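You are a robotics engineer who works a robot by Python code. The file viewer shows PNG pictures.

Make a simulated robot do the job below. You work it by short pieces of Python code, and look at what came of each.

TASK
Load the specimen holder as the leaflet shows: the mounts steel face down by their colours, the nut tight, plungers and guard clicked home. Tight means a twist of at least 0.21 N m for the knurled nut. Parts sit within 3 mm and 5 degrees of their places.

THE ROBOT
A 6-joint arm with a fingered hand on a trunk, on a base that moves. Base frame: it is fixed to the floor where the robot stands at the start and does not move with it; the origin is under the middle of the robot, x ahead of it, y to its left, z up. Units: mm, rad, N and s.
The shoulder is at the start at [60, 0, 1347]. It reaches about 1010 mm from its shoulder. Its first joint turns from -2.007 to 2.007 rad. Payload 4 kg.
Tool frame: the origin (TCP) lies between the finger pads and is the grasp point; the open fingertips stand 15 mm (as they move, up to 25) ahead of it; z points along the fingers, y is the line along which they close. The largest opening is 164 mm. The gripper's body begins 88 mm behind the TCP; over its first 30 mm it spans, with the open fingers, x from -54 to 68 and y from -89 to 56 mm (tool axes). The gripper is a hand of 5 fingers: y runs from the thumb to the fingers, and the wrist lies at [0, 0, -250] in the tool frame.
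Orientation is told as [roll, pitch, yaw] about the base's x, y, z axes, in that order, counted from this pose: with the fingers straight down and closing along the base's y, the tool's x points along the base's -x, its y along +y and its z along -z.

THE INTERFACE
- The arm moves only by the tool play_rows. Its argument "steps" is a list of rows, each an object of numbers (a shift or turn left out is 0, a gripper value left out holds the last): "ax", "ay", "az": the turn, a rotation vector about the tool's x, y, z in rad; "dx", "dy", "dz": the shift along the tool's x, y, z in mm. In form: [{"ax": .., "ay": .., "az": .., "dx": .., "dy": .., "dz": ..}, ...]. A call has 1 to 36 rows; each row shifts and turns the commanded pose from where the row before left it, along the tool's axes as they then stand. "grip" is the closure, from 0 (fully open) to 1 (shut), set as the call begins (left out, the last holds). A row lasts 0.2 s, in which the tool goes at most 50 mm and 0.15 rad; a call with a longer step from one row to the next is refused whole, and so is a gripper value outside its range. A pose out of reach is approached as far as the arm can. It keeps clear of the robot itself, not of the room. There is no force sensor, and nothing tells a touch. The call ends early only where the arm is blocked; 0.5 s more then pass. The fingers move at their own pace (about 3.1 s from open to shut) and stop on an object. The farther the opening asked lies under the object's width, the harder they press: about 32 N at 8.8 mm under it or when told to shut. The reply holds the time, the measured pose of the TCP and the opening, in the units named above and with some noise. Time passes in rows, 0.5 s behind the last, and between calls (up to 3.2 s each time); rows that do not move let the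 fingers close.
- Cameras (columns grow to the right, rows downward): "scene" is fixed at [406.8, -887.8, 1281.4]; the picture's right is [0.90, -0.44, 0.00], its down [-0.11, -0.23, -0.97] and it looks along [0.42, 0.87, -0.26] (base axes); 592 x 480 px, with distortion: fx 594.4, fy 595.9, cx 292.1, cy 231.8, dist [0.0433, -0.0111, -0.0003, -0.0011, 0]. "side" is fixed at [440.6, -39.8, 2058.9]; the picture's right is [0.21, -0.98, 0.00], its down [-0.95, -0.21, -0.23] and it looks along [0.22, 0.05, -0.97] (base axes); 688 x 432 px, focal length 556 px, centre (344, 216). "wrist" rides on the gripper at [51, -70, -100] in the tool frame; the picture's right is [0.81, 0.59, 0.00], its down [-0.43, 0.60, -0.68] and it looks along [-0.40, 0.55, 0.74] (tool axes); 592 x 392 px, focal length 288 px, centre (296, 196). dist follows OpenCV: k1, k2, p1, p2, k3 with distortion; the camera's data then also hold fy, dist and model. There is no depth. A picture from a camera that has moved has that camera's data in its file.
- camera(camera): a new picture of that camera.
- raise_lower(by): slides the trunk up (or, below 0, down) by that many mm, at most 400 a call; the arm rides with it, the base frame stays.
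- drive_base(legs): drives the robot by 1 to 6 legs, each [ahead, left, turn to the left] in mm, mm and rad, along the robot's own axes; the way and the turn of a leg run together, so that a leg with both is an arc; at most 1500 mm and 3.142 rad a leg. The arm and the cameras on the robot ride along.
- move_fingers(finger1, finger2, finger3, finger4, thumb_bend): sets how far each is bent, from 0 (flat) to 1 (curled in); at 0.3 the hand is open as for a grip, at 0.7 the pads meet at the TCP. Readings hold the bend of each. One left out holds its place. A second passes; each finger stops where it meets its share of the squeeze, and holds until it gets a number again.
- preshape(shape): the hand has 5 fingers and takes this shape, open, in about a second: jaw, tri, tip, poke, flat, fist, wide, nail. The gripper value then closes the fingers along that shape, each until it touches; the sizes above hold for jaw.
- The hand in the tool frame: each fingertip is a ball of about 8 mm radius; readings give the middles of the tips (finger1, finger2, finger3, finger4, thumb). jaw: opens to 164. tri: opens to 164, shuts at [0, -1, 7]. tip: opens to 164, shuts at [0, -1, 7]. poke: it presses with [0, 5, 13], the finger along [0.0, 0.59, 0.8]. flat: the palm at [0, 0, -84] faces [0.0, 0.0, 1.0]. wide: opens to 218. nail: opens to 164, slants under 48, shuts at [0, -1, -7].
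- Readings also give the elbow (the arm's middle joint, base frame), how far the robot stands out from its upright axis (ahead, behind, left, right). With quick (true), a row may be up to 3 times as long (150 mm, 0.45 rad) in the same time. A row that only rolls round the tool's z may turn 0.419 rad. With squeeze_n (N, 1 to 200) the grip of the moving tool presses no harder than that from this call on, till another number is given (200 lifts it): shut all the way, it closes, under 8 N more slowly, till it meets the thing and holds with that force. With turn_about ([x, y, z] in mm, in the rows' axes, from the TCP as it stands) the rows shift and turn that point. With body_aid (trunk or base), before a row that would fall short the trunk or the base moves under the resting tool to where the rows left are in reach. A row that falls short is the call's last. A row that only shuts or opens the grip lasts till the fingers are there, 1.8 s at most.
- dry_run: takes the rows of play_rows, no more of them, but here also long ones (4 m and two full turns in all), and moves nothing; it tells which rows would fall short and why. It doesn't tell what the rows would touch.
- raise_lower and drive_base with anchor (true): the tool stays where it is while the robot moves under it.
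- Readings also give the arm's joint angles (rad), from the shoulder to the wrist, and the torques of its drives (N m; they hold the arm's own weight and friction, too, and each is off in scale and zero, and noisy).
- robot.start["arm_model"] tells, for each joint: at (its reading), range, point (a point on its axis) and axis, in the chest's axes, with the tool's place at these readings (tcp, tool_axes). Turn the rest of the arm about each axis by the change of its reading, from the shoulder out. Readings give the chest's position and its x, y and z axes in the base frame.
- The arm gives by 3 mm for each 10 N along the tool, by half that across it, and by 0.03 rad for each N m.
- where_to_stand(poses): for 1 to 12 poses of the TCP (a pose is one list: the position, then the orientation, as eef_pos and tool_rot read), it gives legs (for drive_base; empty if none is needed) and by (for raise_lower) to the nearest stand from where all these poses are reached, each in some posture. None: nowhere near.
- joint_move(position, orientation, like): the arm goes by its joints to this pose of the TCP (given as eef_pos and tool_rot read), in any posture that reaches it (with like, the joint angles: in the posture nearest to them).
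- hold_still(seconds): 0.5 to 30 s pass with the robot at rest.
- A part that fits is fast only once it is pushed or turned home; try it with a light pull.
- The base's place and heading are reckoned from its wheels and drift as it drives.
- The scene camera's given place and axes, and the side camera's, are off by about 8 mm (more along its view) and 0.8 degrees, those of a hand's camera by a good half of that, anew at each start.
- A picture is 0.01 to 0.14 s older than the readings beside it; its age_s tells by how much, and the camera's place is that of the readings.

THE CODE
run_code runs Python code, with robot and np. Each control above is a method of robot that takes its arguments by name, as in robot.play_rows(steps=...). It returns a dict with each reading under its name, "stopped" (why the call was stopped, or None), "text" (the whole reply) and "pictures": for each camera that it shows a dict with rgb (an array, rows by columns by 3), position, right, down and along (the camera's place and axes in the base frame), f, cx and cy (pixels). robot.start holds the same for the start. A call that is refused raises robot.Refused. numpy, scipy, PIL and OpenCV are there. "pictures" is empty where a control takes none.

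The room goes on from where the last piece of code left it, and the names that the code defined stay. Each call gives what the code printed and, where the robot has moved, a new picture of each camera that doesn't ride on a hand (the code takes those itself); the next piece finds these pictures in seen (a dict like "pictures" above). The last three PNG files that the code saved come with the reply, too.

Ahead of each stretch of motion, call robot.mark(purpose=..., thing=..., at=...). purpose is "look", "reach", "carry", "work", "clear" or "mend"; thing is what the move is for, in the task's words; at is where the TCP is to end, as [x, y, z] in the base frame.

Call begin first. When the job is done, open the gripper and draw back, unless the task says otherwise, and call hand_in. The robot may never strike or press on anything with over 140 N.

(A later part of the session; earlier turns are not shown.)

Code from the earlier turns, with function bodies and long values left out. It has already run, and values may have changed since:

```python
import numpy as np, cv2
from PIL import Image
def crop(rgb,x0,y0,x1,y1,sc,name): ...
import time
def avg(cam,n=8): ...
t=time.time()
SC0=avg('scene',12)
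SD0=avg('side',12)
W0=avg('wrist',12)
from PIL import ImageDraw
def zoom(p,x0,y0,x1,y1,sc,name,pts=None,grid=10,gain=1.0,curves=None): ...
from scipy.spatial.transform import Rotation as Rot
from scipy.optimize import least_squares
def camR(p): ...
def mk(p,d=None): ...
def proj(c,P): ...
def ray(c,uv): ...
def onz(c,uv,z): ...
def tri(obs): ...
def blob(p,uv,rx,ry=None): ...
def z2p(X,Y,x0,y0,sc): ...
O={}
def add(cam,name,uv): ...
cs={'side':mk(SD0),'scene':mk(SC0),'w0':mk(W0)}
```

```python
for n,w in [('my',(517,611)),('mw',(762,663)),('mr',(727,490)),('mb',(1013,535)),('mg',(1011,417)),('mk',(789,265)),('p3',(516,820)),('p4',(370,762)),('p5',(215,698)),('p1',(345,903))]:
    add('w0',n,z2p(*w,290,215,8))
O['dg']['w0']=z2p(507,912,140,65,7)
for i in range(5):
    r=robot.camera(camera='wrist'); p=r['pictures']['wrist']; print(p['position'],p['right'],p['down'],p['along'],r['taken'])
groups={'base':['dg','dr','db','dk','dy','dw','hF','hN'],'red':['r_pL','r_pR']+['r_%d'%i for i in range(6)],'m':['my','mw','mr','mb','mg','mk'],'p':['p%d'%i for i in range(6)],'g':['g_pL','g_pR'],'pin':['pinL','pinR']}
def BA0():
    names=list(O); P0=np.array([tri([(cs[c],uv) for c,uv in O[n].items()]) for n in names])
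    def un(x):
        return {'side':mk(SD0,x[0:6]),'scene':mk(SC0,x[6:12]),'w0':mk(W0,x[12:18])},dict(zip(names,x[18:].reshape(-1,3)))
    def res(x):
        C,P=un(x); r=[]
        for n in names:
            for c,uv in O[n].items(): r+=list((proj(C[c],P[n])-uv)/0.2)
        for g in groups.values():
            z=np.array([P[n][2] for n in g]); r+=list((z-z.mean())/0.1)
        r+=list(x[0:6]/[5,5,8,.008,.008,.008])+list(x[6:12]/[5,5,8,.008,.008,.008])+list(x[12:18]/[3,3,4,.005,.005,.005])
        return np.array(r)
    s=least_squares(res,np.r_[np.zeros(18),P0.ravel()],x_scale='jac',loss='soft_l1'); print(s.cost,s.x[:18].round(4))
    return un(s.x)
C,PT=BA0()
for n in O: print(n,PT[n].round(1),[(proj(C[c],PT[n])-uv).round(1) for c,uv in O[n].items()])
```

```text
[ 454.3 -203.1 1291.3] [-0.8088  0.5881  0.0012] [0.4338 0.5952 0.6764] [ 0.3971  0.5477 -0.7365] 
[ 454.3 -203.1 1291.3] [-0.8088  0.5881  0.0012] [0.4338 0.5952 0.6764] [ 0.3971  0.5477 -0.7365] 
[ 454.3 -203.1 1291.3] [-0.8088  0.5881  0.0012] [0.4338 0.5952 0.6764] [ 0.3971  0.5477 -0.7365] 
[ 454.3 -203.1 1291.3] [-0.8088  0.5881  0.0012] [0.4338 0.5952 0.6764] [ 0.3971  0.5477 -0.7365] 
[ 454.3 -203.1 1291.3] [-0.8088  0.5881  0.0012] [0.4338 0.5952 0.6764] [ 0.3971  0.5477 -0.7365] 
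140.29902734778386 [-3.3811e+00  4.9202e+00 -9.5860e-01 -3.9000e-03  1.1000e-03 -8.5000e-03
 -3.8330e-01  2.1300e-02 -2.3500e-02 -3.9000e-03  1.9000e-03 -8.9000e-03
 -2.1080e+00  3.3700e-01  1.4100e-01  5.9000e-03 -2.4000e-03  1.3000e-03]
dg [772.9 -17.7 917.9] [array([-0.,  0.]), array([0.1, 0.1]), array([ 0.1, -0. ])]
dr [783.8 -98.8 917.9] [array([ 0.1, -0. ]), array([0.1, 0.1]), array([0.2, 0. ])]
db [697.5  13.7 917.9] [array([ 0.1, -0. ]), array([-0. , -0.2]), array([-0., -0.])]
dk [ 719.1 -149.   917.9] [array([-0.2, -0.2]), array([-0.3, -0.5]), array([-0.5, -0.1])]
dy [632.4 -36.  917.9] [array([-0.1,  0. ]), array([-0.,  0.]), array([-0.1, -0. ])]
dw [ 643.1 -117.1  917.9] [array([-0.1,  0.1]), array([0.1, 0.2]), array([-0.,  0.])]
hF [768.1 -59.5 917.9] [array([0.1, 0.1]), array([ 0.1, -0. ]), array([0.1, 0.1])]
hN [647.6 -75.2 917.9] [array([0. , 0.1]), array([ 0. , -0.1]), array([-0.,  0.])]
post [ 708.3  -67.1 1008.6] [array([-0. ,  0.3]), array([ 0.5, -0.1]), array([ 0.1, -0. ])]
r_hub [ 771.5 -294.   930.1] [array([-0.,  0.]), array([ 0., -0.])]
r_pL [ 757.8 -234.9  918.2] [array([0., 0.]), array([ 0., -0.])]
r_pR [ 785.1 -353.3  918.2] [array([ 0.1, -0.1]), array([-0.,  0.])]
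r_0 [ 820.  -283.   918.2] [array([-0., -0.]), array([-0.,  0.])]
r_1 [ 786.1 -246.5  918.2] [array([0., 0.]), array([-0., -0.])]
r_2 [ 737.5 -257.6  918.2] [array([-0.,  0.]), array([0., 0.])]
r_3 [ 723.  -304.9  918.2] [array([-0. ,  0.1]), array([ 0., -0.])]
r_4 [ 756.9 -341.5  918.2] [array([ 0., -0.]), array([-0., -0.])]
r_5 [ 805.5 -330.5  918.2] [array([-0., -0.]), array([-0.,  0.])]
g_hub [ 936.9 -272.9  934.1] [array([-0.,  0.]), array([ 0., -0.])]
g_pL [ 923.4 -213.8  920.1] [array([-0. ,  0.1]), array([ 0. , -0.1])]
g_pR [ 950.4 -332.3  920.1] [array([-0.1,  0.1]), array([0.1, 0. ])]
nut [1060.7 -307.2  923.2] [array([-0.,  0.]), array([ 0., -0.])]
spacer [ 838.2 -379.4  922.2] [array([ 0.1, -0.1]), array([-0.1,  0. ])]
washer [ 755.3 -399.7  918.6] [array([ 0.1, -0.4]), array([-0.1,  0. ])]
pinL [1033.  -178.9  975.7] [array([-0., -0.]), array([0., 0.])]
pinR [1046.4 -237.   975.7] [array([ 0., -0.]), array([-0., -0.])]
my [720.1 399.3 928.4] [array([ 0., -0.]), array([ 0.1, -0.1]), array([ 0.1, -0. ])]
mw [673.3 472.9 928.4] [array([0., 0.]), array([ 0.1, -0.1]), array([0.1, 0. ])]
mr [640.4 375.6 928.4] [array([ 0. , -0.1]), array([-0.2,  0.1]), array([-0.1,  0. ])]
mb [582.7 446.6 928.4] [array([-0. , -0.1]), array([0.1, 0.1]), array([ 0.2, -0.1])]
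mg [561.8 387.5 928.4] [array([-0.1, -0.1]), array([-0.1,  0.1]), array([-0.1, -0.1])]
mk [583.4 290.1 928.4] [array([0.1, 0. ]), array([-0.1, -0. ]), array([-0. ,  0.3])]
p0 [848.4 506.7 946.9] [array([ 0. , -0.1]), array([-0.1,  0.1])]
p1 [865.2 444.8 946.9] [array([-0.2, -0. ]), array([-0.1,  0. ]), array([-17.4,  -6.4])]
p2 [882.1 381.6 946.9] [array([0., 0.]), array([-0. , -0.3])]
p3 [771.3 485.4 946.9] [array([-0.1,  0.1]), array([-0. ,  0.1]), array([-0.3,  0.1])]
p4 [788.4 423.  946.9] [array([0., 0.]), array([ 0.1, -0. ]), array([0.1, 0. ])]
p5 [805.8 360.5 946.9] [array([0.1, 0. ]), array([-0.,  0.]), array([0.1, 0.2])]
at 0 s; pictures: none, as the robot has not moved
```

```python
O['p0']['w0']=O['p1'].pop('w0')
C,PT=BA0()
print({n:PT[n].round(1).tolist() for n in PT})
for n,uv in [('FL',(94,283)),('FR',(580,274)),('BL',(113,41)),('BR',(553,35))]: print(n,onz(C['side'],uv,904).round())
print('table FL',tri([(C['side'],(94,283)),(C['scene'],(30,246))]).round())
print('leaf BL',tri([(C['side'],z2p(212,768,210,0,6)),(C['scene'],z2p(50,800,230,115,6))]).round())
print('leaf BR',tri([(C['side'],z2p(1340,693,210,0,6)),(C['scene'],z2p(965,1118,230,115,6))]).round())
print('guard',tri([(C['side'],z2p(231,200,440,65,6)),(C['scene'],z2p(917,275,270,250,5))]).round(1))
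print('foot',tri([(C['side'],z2p(1345,690,210,0,6)),(C['scene'],z2p(975,1130,230,115,6))]).round())
for n,uv in [('TL',z2p(352,48,230,115,6)),('TR',z2p(1335,145,230,115,6))]:
    print(n,[onz(C['scene'],uv,z).round().tolist() for z in(1100,1130,1150,1170)])
def circ(P,r,n=48):
    a=np.linspace(0,2*np.pi,n+1); return np.asarray(P,float)+np.c_[r*np.cos(a),r*np.sin(a),0*a]
def cyl(c,xy,r,z0,z1): return [proj(c,circ([xy[0],xy[1],z],r)) for z in(z0,z1)]
def model(c):
    L=[]
    L+=cyl(c,PT['r_hub'],15,918.2,930.1)+cyl(c,PT['r_hub'],73,910,918.2)+cyl(c,PT['g_hub'],15,920.1,934.1)+cyl(c,PT['g_hub'],73,910,920.1)
    L+=cyl(c,PT['nut'],17,910,923)+cyl(c,PT['spacer'],14,910,922)+cyl(c,PT['washer'],15,910,918)+cyl(c,PT['pinL'],5,926,975.7)+cyl(c,PT['pinR'],5,926,975.7)
    for n in groups['m']: L+=cyl(c,PT[n],15,909.4,928.4)
    for n in groups['p']: L+=cyl(c,PT[n],8,932,946.9)
    return L
zoom(SC0,275,320,460,430,8,'a.png',curves=model(C['scene']))
zoom(SC0,375,255,545,365,8,'b.png',curves=model(C['scene']))
zoom(SC0,75,195,255,275,8,'c.png',curves=model(C['scene']))
```

```text
22.2750732003244 [-3.4598e+00  4.7072e+00 -1.2251e+00 -3.7000e-03  1.1000e-03 -8.2000e-03
 -4.3070e-01 -3.9570e-01  2.7500e-02 -3.9000e-03  2.2000e-03 -8.8000e-03
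 -2.1523e+00  1.6100e-01  3.0230e-01  4.7000e-03 -2.8000e-03  8.0000e-04]
{'dg': [773.2, -17.6, 918.3], 'dr': [784.1, -98.7, 918.3], 'db': [697.8, 13.8, 918.3], 'dk': [719.4, -148.9, 918.2], 'dy': [632.7, -35.9, 918.3], 'dw': [643.4, -117.0, 918.3], 'hF': [768.5, -59.4, 918.3], 'hN': [647.9, -75.1, 918.3], 'post': [708.5, -67.0, 1009.0], 'r_hub': [771.8, -293.9, 930.5], 'r_pL': [758.1, -234.8, 918.5], 'r_pR': [785.3, -353.2, 918.5], 'r_0': [820.3, -282.9, 918.5], 'r_1': [786.3, -246.4, 918.5], 'r_2': [737.8, -257.6, 918.5], 'r_3': [723.2, -304.8, 918.5], 'r_4': [757.1, -341.5, 918.5], 'r_5': [805.7, -330.4, 918.5], 'g_hub': [937.2, -272.9, 934.5], 'g_pL': [923.7, -213.8, 920.5], 'g_pR': [950.6, -332.3, 920.5], 'nut': [1061.0, -307.2, 923.5], 'spacer': [838.4, -379.3, 922.6], 'washer': [755.6, -399.6, 918.9], 'pinL': [1033.3, -178.9, 976.0], 'pinR': [1046.7, -237.0, 976.0], 'my': [720.6, 399.4, 928.7], 'mw': [673.8, 473.0, 928.7], 'mr': [640.8, 375.7, 928.7], 'mb': [583.2, 446.7, 928.7], 'mg': [562.3, 387.6, 928.7], 'mk': [583.8, 290.2, 928.7], 'p0': [849.0, 506.8, 947.3], 'p1': [865.8, 444.6, 947.3], 'p2': [882.6, 381.6, 947.2], 'p3': [771.8, 485.6, 947.3], 'p4': [788.9, 423.1, 947.3], 'p5': [806.3, 360.7, 947.3]}
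FL [443. 490. 904.]
FR [ 685. -490.  904.]
BL [981. 625. 904.]
BR [1222. -358.  904.]
table FL [443. 492. 900.]
leaf BL [844. 275. 906.]
leaf BR [ 963. -124.  909.]
guard [1018.1 -212.9  925.8]
foot [ 966. -126.  906.]
TL [[1311.0, 1003.0, 1100.0], [1162.0, 691.0, 1130.0], [1063.0, 483.0, 1150.0], [963.0, 275.0, 1170.0]]
TR [[1515.0, 392.0, 1100.0], [1332.0, 181.0, 1130.0], [1210.0, 40.0, 1150.0], [1088.0, -101.0, 1170.0]]
at 0 s; pictures: a.png, b.png, c.png
```

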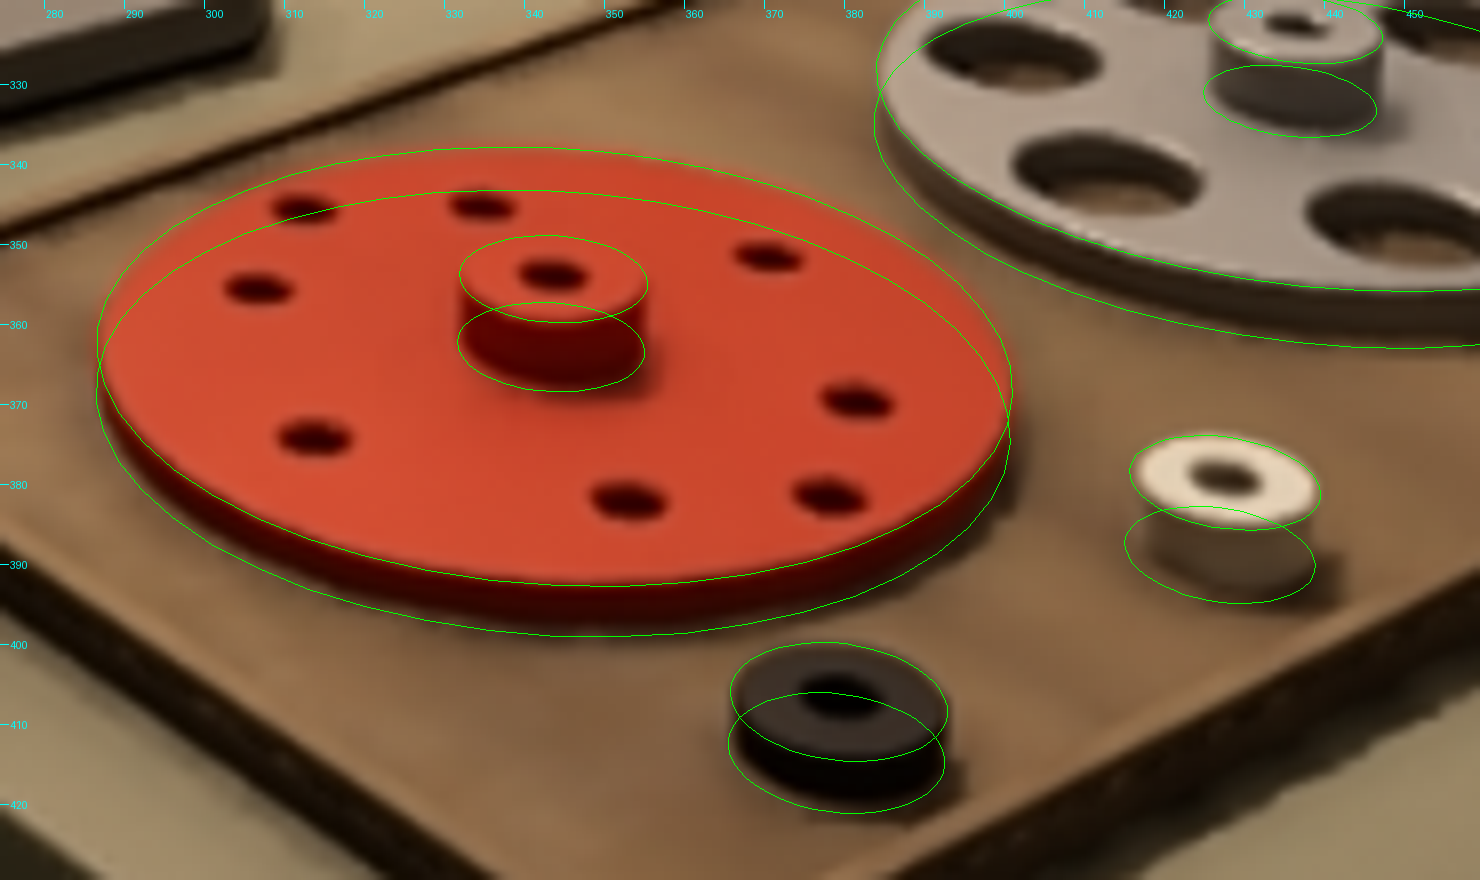

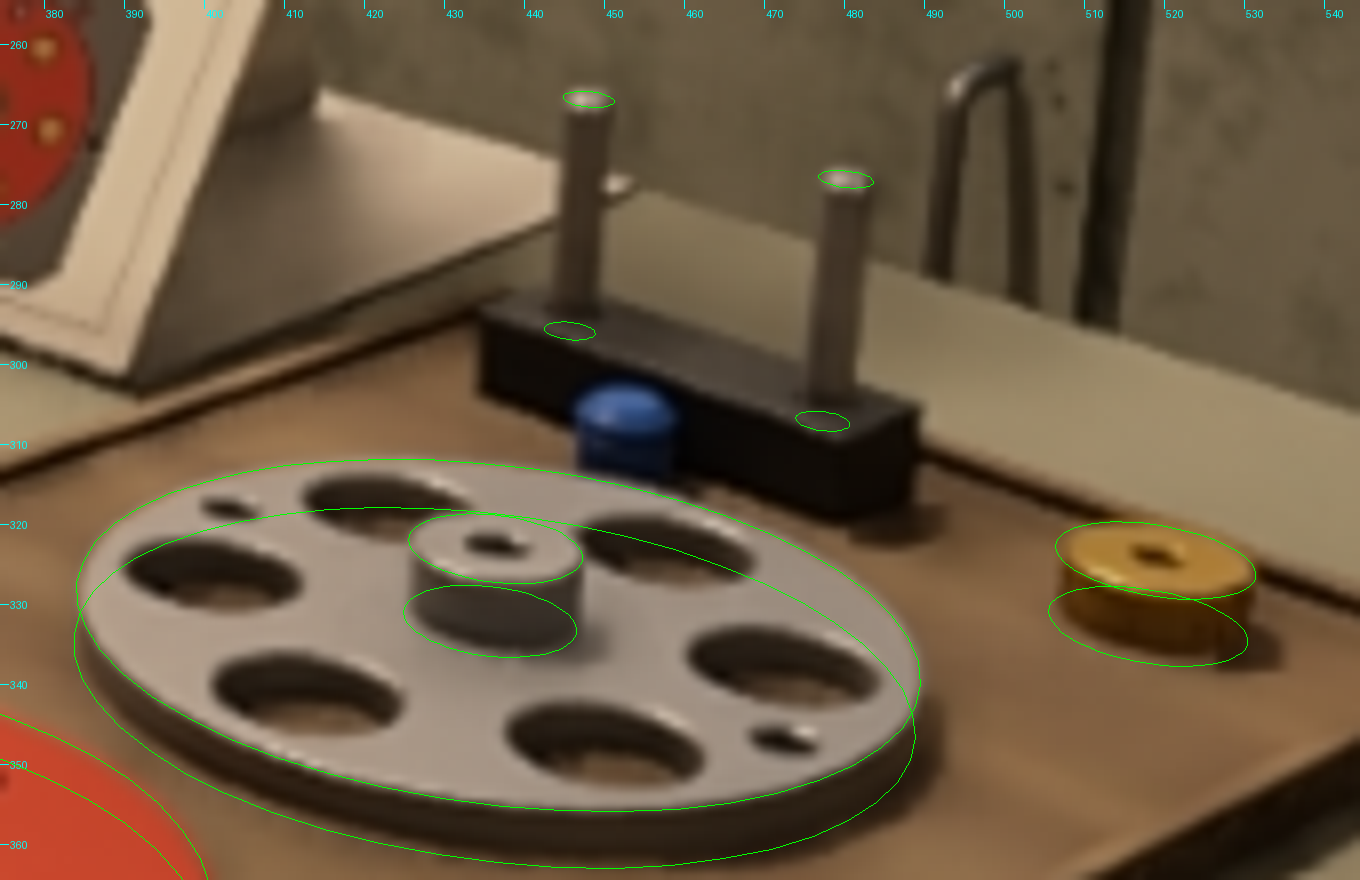

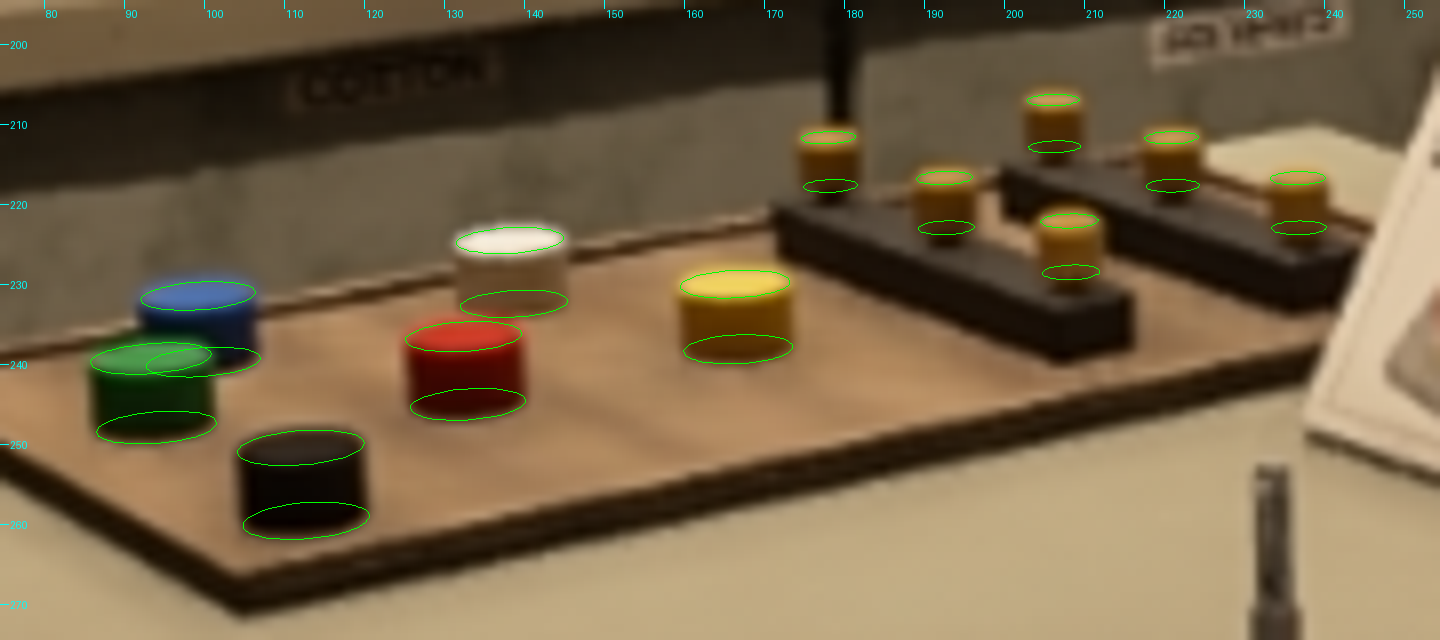

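```python
def ps(n,dz=8,yaw=0): return [float(PT[n][0]),float(PT[n][1]),float(PT[n][2]+dz),0,0,yaw]
for L in (['nut','pinR','pinL','g_hub','washer','mw','my','mb','hN','post'],['nut','pinR','p0','p1','hN','post'],['nut'],['p0','p1','hN','pinL']):
    r=robot.where_to_stand(poses=[ps(n) for n in L]); print(L,r['text'])
r=robot.where_to_stand(poses=[ps('nut'),ps('nut',110),ps('pinR',80),ps('mw'),ps('hN'),ps('post',60)]); print(r)
```

```text
['nut', 'pinR', 'pinL', 'g_hub', 'washer', 'mw', 'my', 'mb', 'hN', 'post'] legs: None
by: None
['nut', 'pinR', 'p0', 'p1', 'hN', 'post'] legs: None
by: None
['nut'] legs: [[750.0, -825.0, 0.0]]
by: 0.0
['p0', 'p1', 'hN', 'pinL'] legs: None
by: None
{'stopped': None, 'text': 'legs: None\nby: None', 'legs': None, 'by': None, 'pictures': {}}
at 0 s; pictures: scene, side
```

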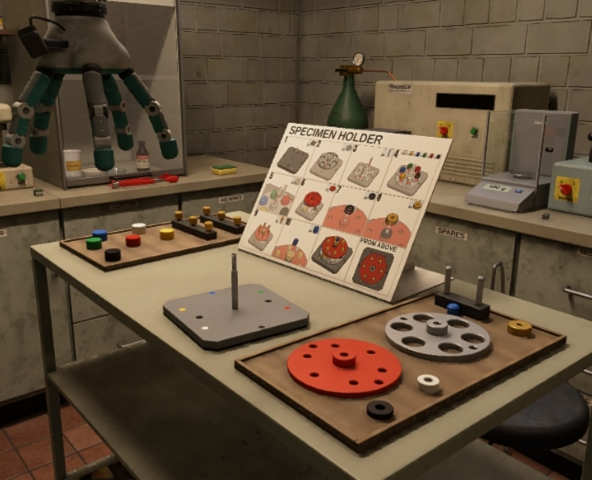

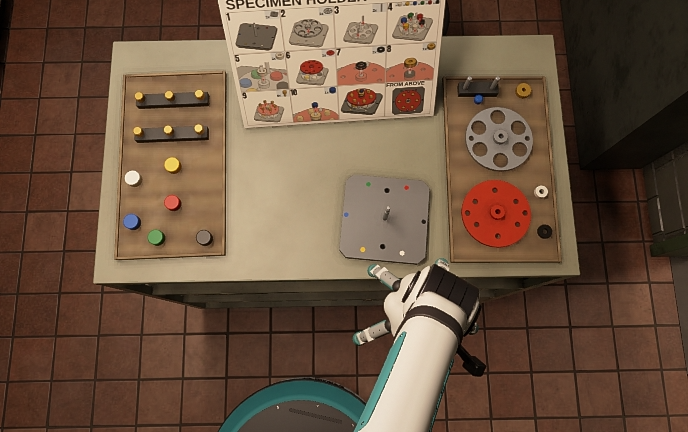

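```python
AM=robot.start['arm_model']
R0=np.diag([-1.,1,-1])
def Rt(rpy): return Rot.from_euler('xyz',rpy).as_matrix()@R0
def fk(q):
    p=np.array(AM['tcp']); R=np.array(AM['tool_axes']).T
    for j in range(6,-1,-1):
        a=np.array(AM['axis'][j])
        if not a.any(): continue
        M=Rot.from_rotvec(a/np.linalg.norm(a)*(q[j]-AM['at'][j])).as_matrix(); o=np.array(AM['point'][j])
        p=o+M@(p-o); R=M@R
    return p,R
rg=np.array(AM['range']); idx=[0,1,3,4,5,6]
def ik(p,R,q0=None):
    q0=np.array(AM['at'] if q0 is None else q0)
    def res(x):
        q=q0.copy(); q[idx]=x; pp,RR=fk(q); return np.r_[pp-p,300*Rot.from_matrix(RR@R.T).as_rotvec()]
    s=least_squares(res,np.clip(q0[idx],rg[idx,0]+1e-3,rg[idx,1]-1e-3),bounds=(rg[idx,0],rg[idx,1])); q=q0.copy(); q[idx]=s.x
    return q,np.linalg.norm(s.fun)
for dz in(-500,-450,-415,-380,-340,-300,-260):
    best=None
    for x in range(650,860,5):
        q,e=ik(np.array([x,0,dz]),R0)
        if e<0.5: best=(x,q.round(2))
    print(dz,best)
for x in(740,760,780,790,800,820):
    d=R0.T@(np.array([x,0,930])-np.array([503.8,-134.2,1189.6]))
    print(x,robot.dry_run(steps=[dict(dx=d[0],dy=d[1],dz=d[2])])['text'])
for n in['g_hub','pinL','pinR','p0','mw','my','p2']:
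    print(n,robot.where_to_stand(poses=[ps(n)])['text'])
```

```text
-500 (775, array([-0.  ,  1.72,  0.  ,  0.35, -0.  ,  1.07, -1.57]))
-450 (790, array([-0.  ,  1.64,  0.  ,  0.36, -0.  ,  1.13, -1.57]))
-415 (800, array([-0.  ,  1.62,  0.  ,  0.31, -0.  ,  1.2 , -1.57]))
-380 (805, array([-0.  ,  1.54,  0.  ,  0.38, -0.  ,  1.22, -1.57]))
-340 (810, array([-0.  ,  1.47,  0.  ,  0.41, -0.  ,  1.26, -1.57]))
-300 (815, array([-0.  ,  1.44,  0.  ,  0.37, -0.  ,  1.33, -1.57]))
-260 (815, array([-0.  ,  1.36,  0.  ,  0.42, -0.  ,  1.36, -1.57]))
740 every row is in reach
fingertips at the last pose, as now bent (base frame): [[655.0, -28.0, 924.0], [687.0, 73.0, 924.0], [793.0, 73.0, 924.0], [825.0, -28.0, 924.0], [740.0, -90.0, 924.0]]
760 every row is in reach
fingertips at the last pose, as now bent (base frame): [[675.0, -28.0, 924.0], [707.0, 73.0, 924.0], [813.0, 73.0, 924.0], [845.0, -28.0, 924.0], [760.0, -90.0, 924.0]]
780 every row is in reach
fingertips at the last pose, as now bent (base frame): [[695.0, -28.0, 924.0], [727.0, 73.0, 924.0], [833.0, 73.0, 924.0], [865.0, -28.0, 924.0], [780.0, -90.0, 924.0]]
790 every row is in reach
fingertips at the last pose, as now bent (base frame): [[705.0, -28.0, 924.0], [737.0, 73.0, 924.0], [843.0, 73.0, 924.0], [875.0, -28.0, 924.0], [790.0, -90.0, 924.0]]
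800 every row is in reach
fingertips at the last pose, as now bent (base frame): [[715.0, -28.0, 924.0], [747.0, 73.0, 924.0], [853.0, 73.0, 924.0], [885.0, -28.0, 924.0], [800.0, -90.0, 924.0]]
820 would fall short: row 1 (row 1: the arm is stretched; short by 18.0 mm and 0.0 rad; the last pose is in reach with the trunk moved by -100.0 mm; with body_aid the robot looks for a place from which the rows are in reach)
fingertips at the last pose, as now bent (base frame): [[735.0, -28.0, 924.0], [767.0, 73.0, 924.0], [873.0, 73.0, 924.0], [905.0, -28.0, 924.0], [820.0, -90.0, 924.0]]
g_hub legs: [[300.0, -300.0, 0.0]]
by: 0.0
pinL legs: [[300.0, -300.0, 0.0]]
by: -100.0
pinR legs: [[300.0, -300.0, 0.0]]
by: -100.0
p0 legs: [[300.0, 825.0, 0.0]]
by: 0.0
mw legs: [[150.0, 150.0, 0.0]]
by: 0.0
my legs: [[150.0, 150.0, 0.0]]
by: 0.0
p2 legs: [[150.0, 300.0, 0.0]]
by: -100.0
at 0 s; pictures: scene, side
```

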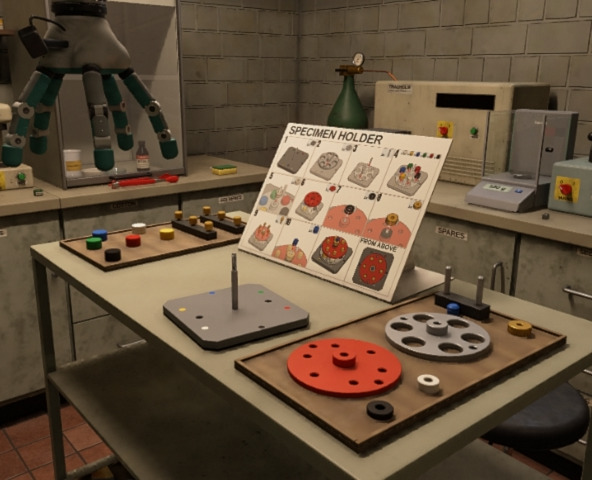

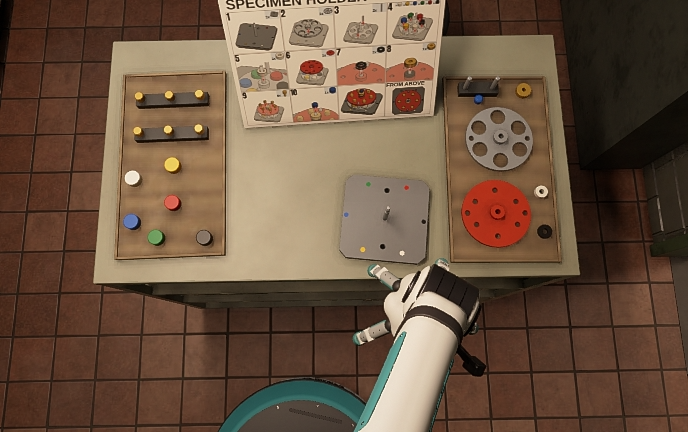

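```python
p0=np.array(robot.start['eef_pos']); Rs=Rt(robot.start['tool_rot'])
tips=[p0+Rs@np.array(t) for t in robot.start['fingertips']]
def ball(c,P,r):
    d=P-c['t']; d/=np.linalg.norm(d); u=np.cross(d,[0.3,0.2,1]); u/=np.linalg.norm(u); v=np.cross(d,u); a=np.linspace(0,2*np.pi,33)
    return proj(c,P+r*(np.outer(np.cos(a),u)+np.outer(np.sin(a),v)))
zoom(SC0,0,0,200,185,6,'a.png',curves=[ball(C['scene'],t,8) for t in tips],gain=1.5)
nn=np.array([0.9708,0.2397,0]); tt=np.array([-0.2397,0.9708,0])
cur=[proj(C['side'],[547.5*nn+s*tt+[0,0,z] for s in(-640,369)]) for z in(904,600,300,0)]
zoom(SD0,80,240,600,432,3,'b.png',curves=cur,gain=1.8,grid=20)
cur=[proj(C['scene'],[547.5*nn+s*tt+[0,0,z] for s in np.linspace(-640,369,20)]) for z in(904,600,300)]
zoom(SC0,0,230,400,480,3,'c.png',curves=cur,gain=1.8,grid=20)
```

```text
at 0 s; pictures: a.png, b.png, c.png
```

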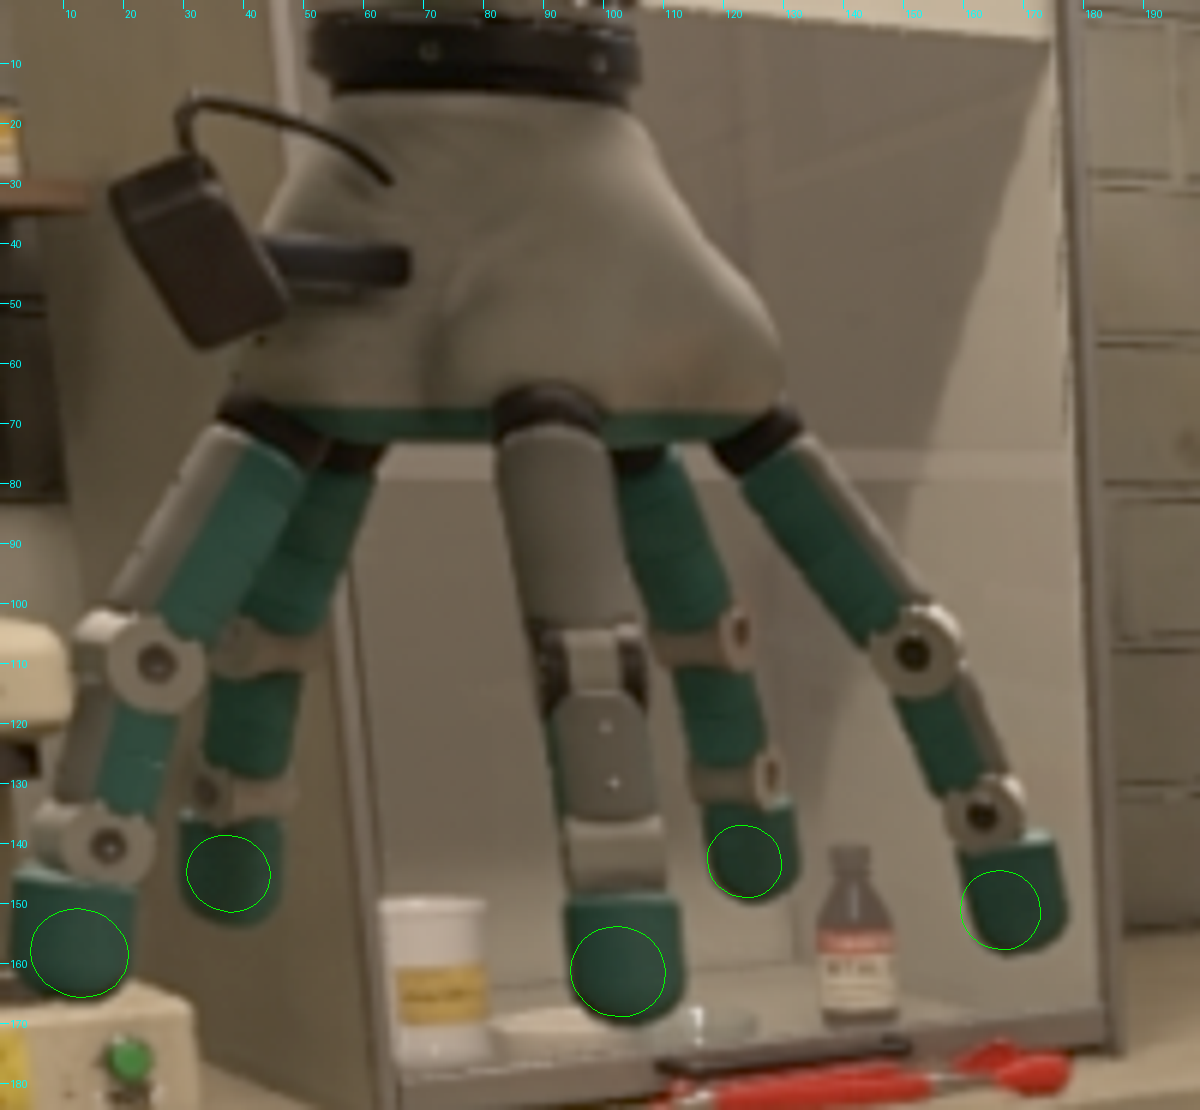

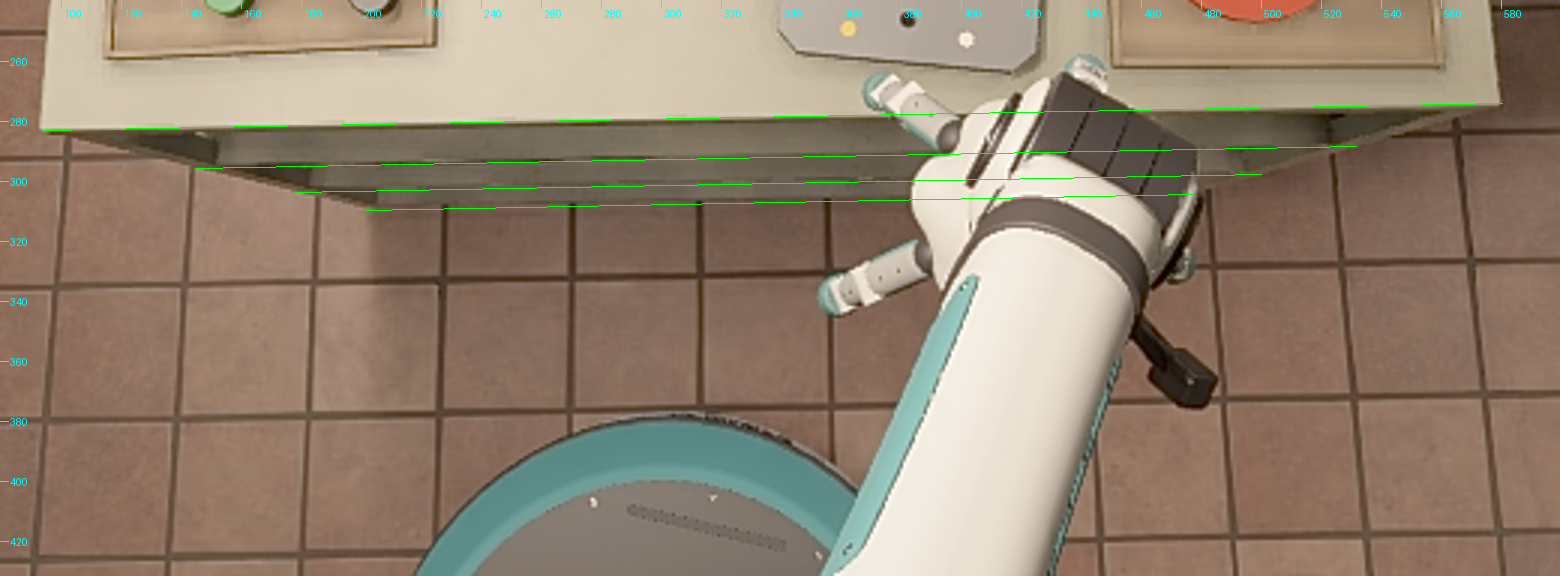

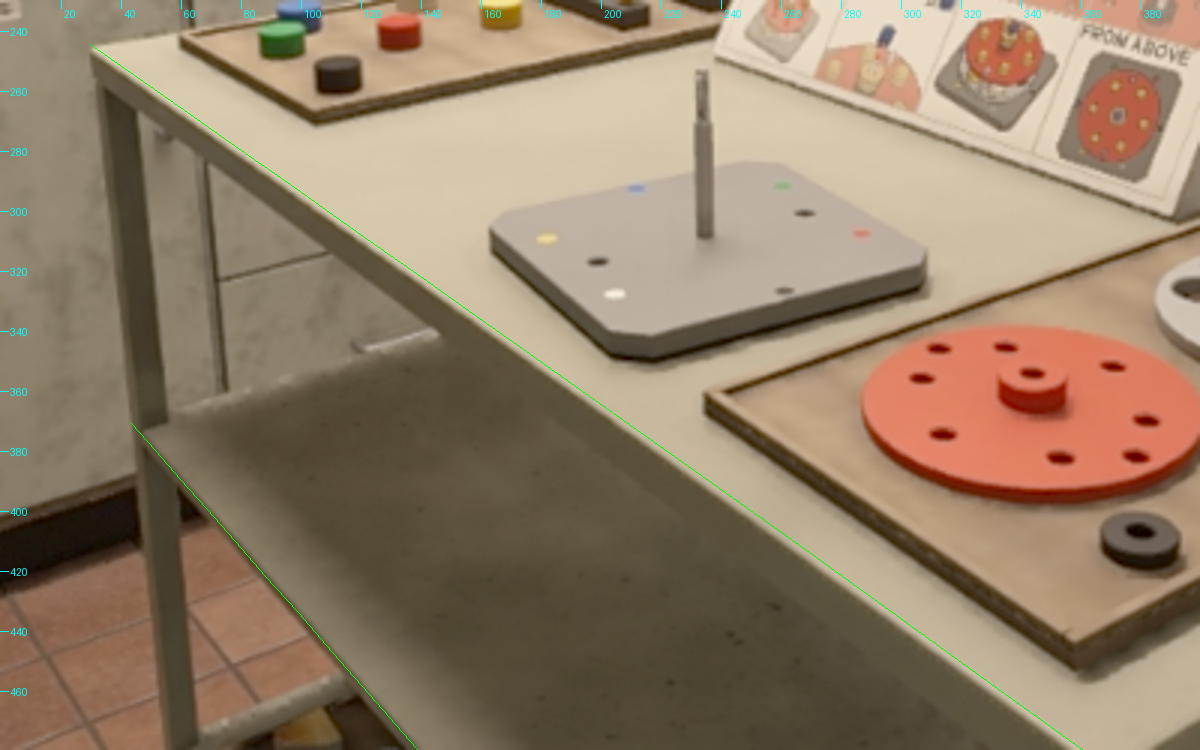

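```python
def show(r):
    print({k:r[k] for k in('stopped','time_s','eef_pos','tool_rot','grip_width','fingertips','joint angles','joint torques','chest position','robot x, y, heading') if k in r})
robot.mark(purpose='reach',thing='grey holder disc',at=[937,-273,937])
r=robot.drive_base(legs=[[270,-184,0]]); show(r); rA1=r
W1=avg('wrist',4)
r=robot.raise_lower(by=-80); show(r); rA2=r
W2=avg('wrist',4)
print(W1['position'],W2['position'])
zoom(W1,0,0,592,392,2.5,'a.png',grid=50)
zoom(W2,0,0,592,392,2.5,'b.png',grid=50)
```

```text
{'stopped': None, 'time_s': 2.7, 'eef_pos': [774.0, -328.2, 1189.0], 'tool_rot': [-0.002, 0.004, -0.005], 'grip_width': 164.2, 'fingertips': [[85.0, -27.9, 7.7], [53.4, 73.2, 6.3], [-52.4, 72.6, 7.7], [-84.4, -28.0, 7.4], [0.4, -90.4, 6.7]], 'joint angles': [0.291, 0.274, 0.0, 2.011, -0.002, 0.857, -1.862], 'joint torques': [0.33, -15.05, 0.57, -7.39, -0.13, -0.1, 0.16], 'chest position': [271.1, -191.5, 1346.8], 'robot x, y, heading': [268.9, -189.9, -0.011]}
{'stopped': None, 'time_s': 4.3, 'eef_pos': [773.0, -328.6, 1110.8], 'tool_rot': [-0.003, 0.003, -0.005], 'grip_width': 164.2, 'fingertips': [[85.0, -27.9, 7.7], [53.4, 73.2, 6.3], [-52.4, 72.6, 7.7], [-84.4, -28.0, 7.4], [0.4, -90.4, 6.7]], 'joint angles': [0.293, 0.276, 0.0, 2.012, -0.002, 0.855, -1.862], 'joint torques': [-0.08, -14.51, 0.5, -7.89, -0.16, -0.21, 0.23], 'chest position': [270.4, -192.1, 1267.9], 'robot x, y, heading': [268.8, -189.9, -0.011]}
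[ 721.9 -398.1 1291.7] [ 720.3 -398.4 1211.5]
at 4 s; pictures: scene, side, a.png, b.png
```

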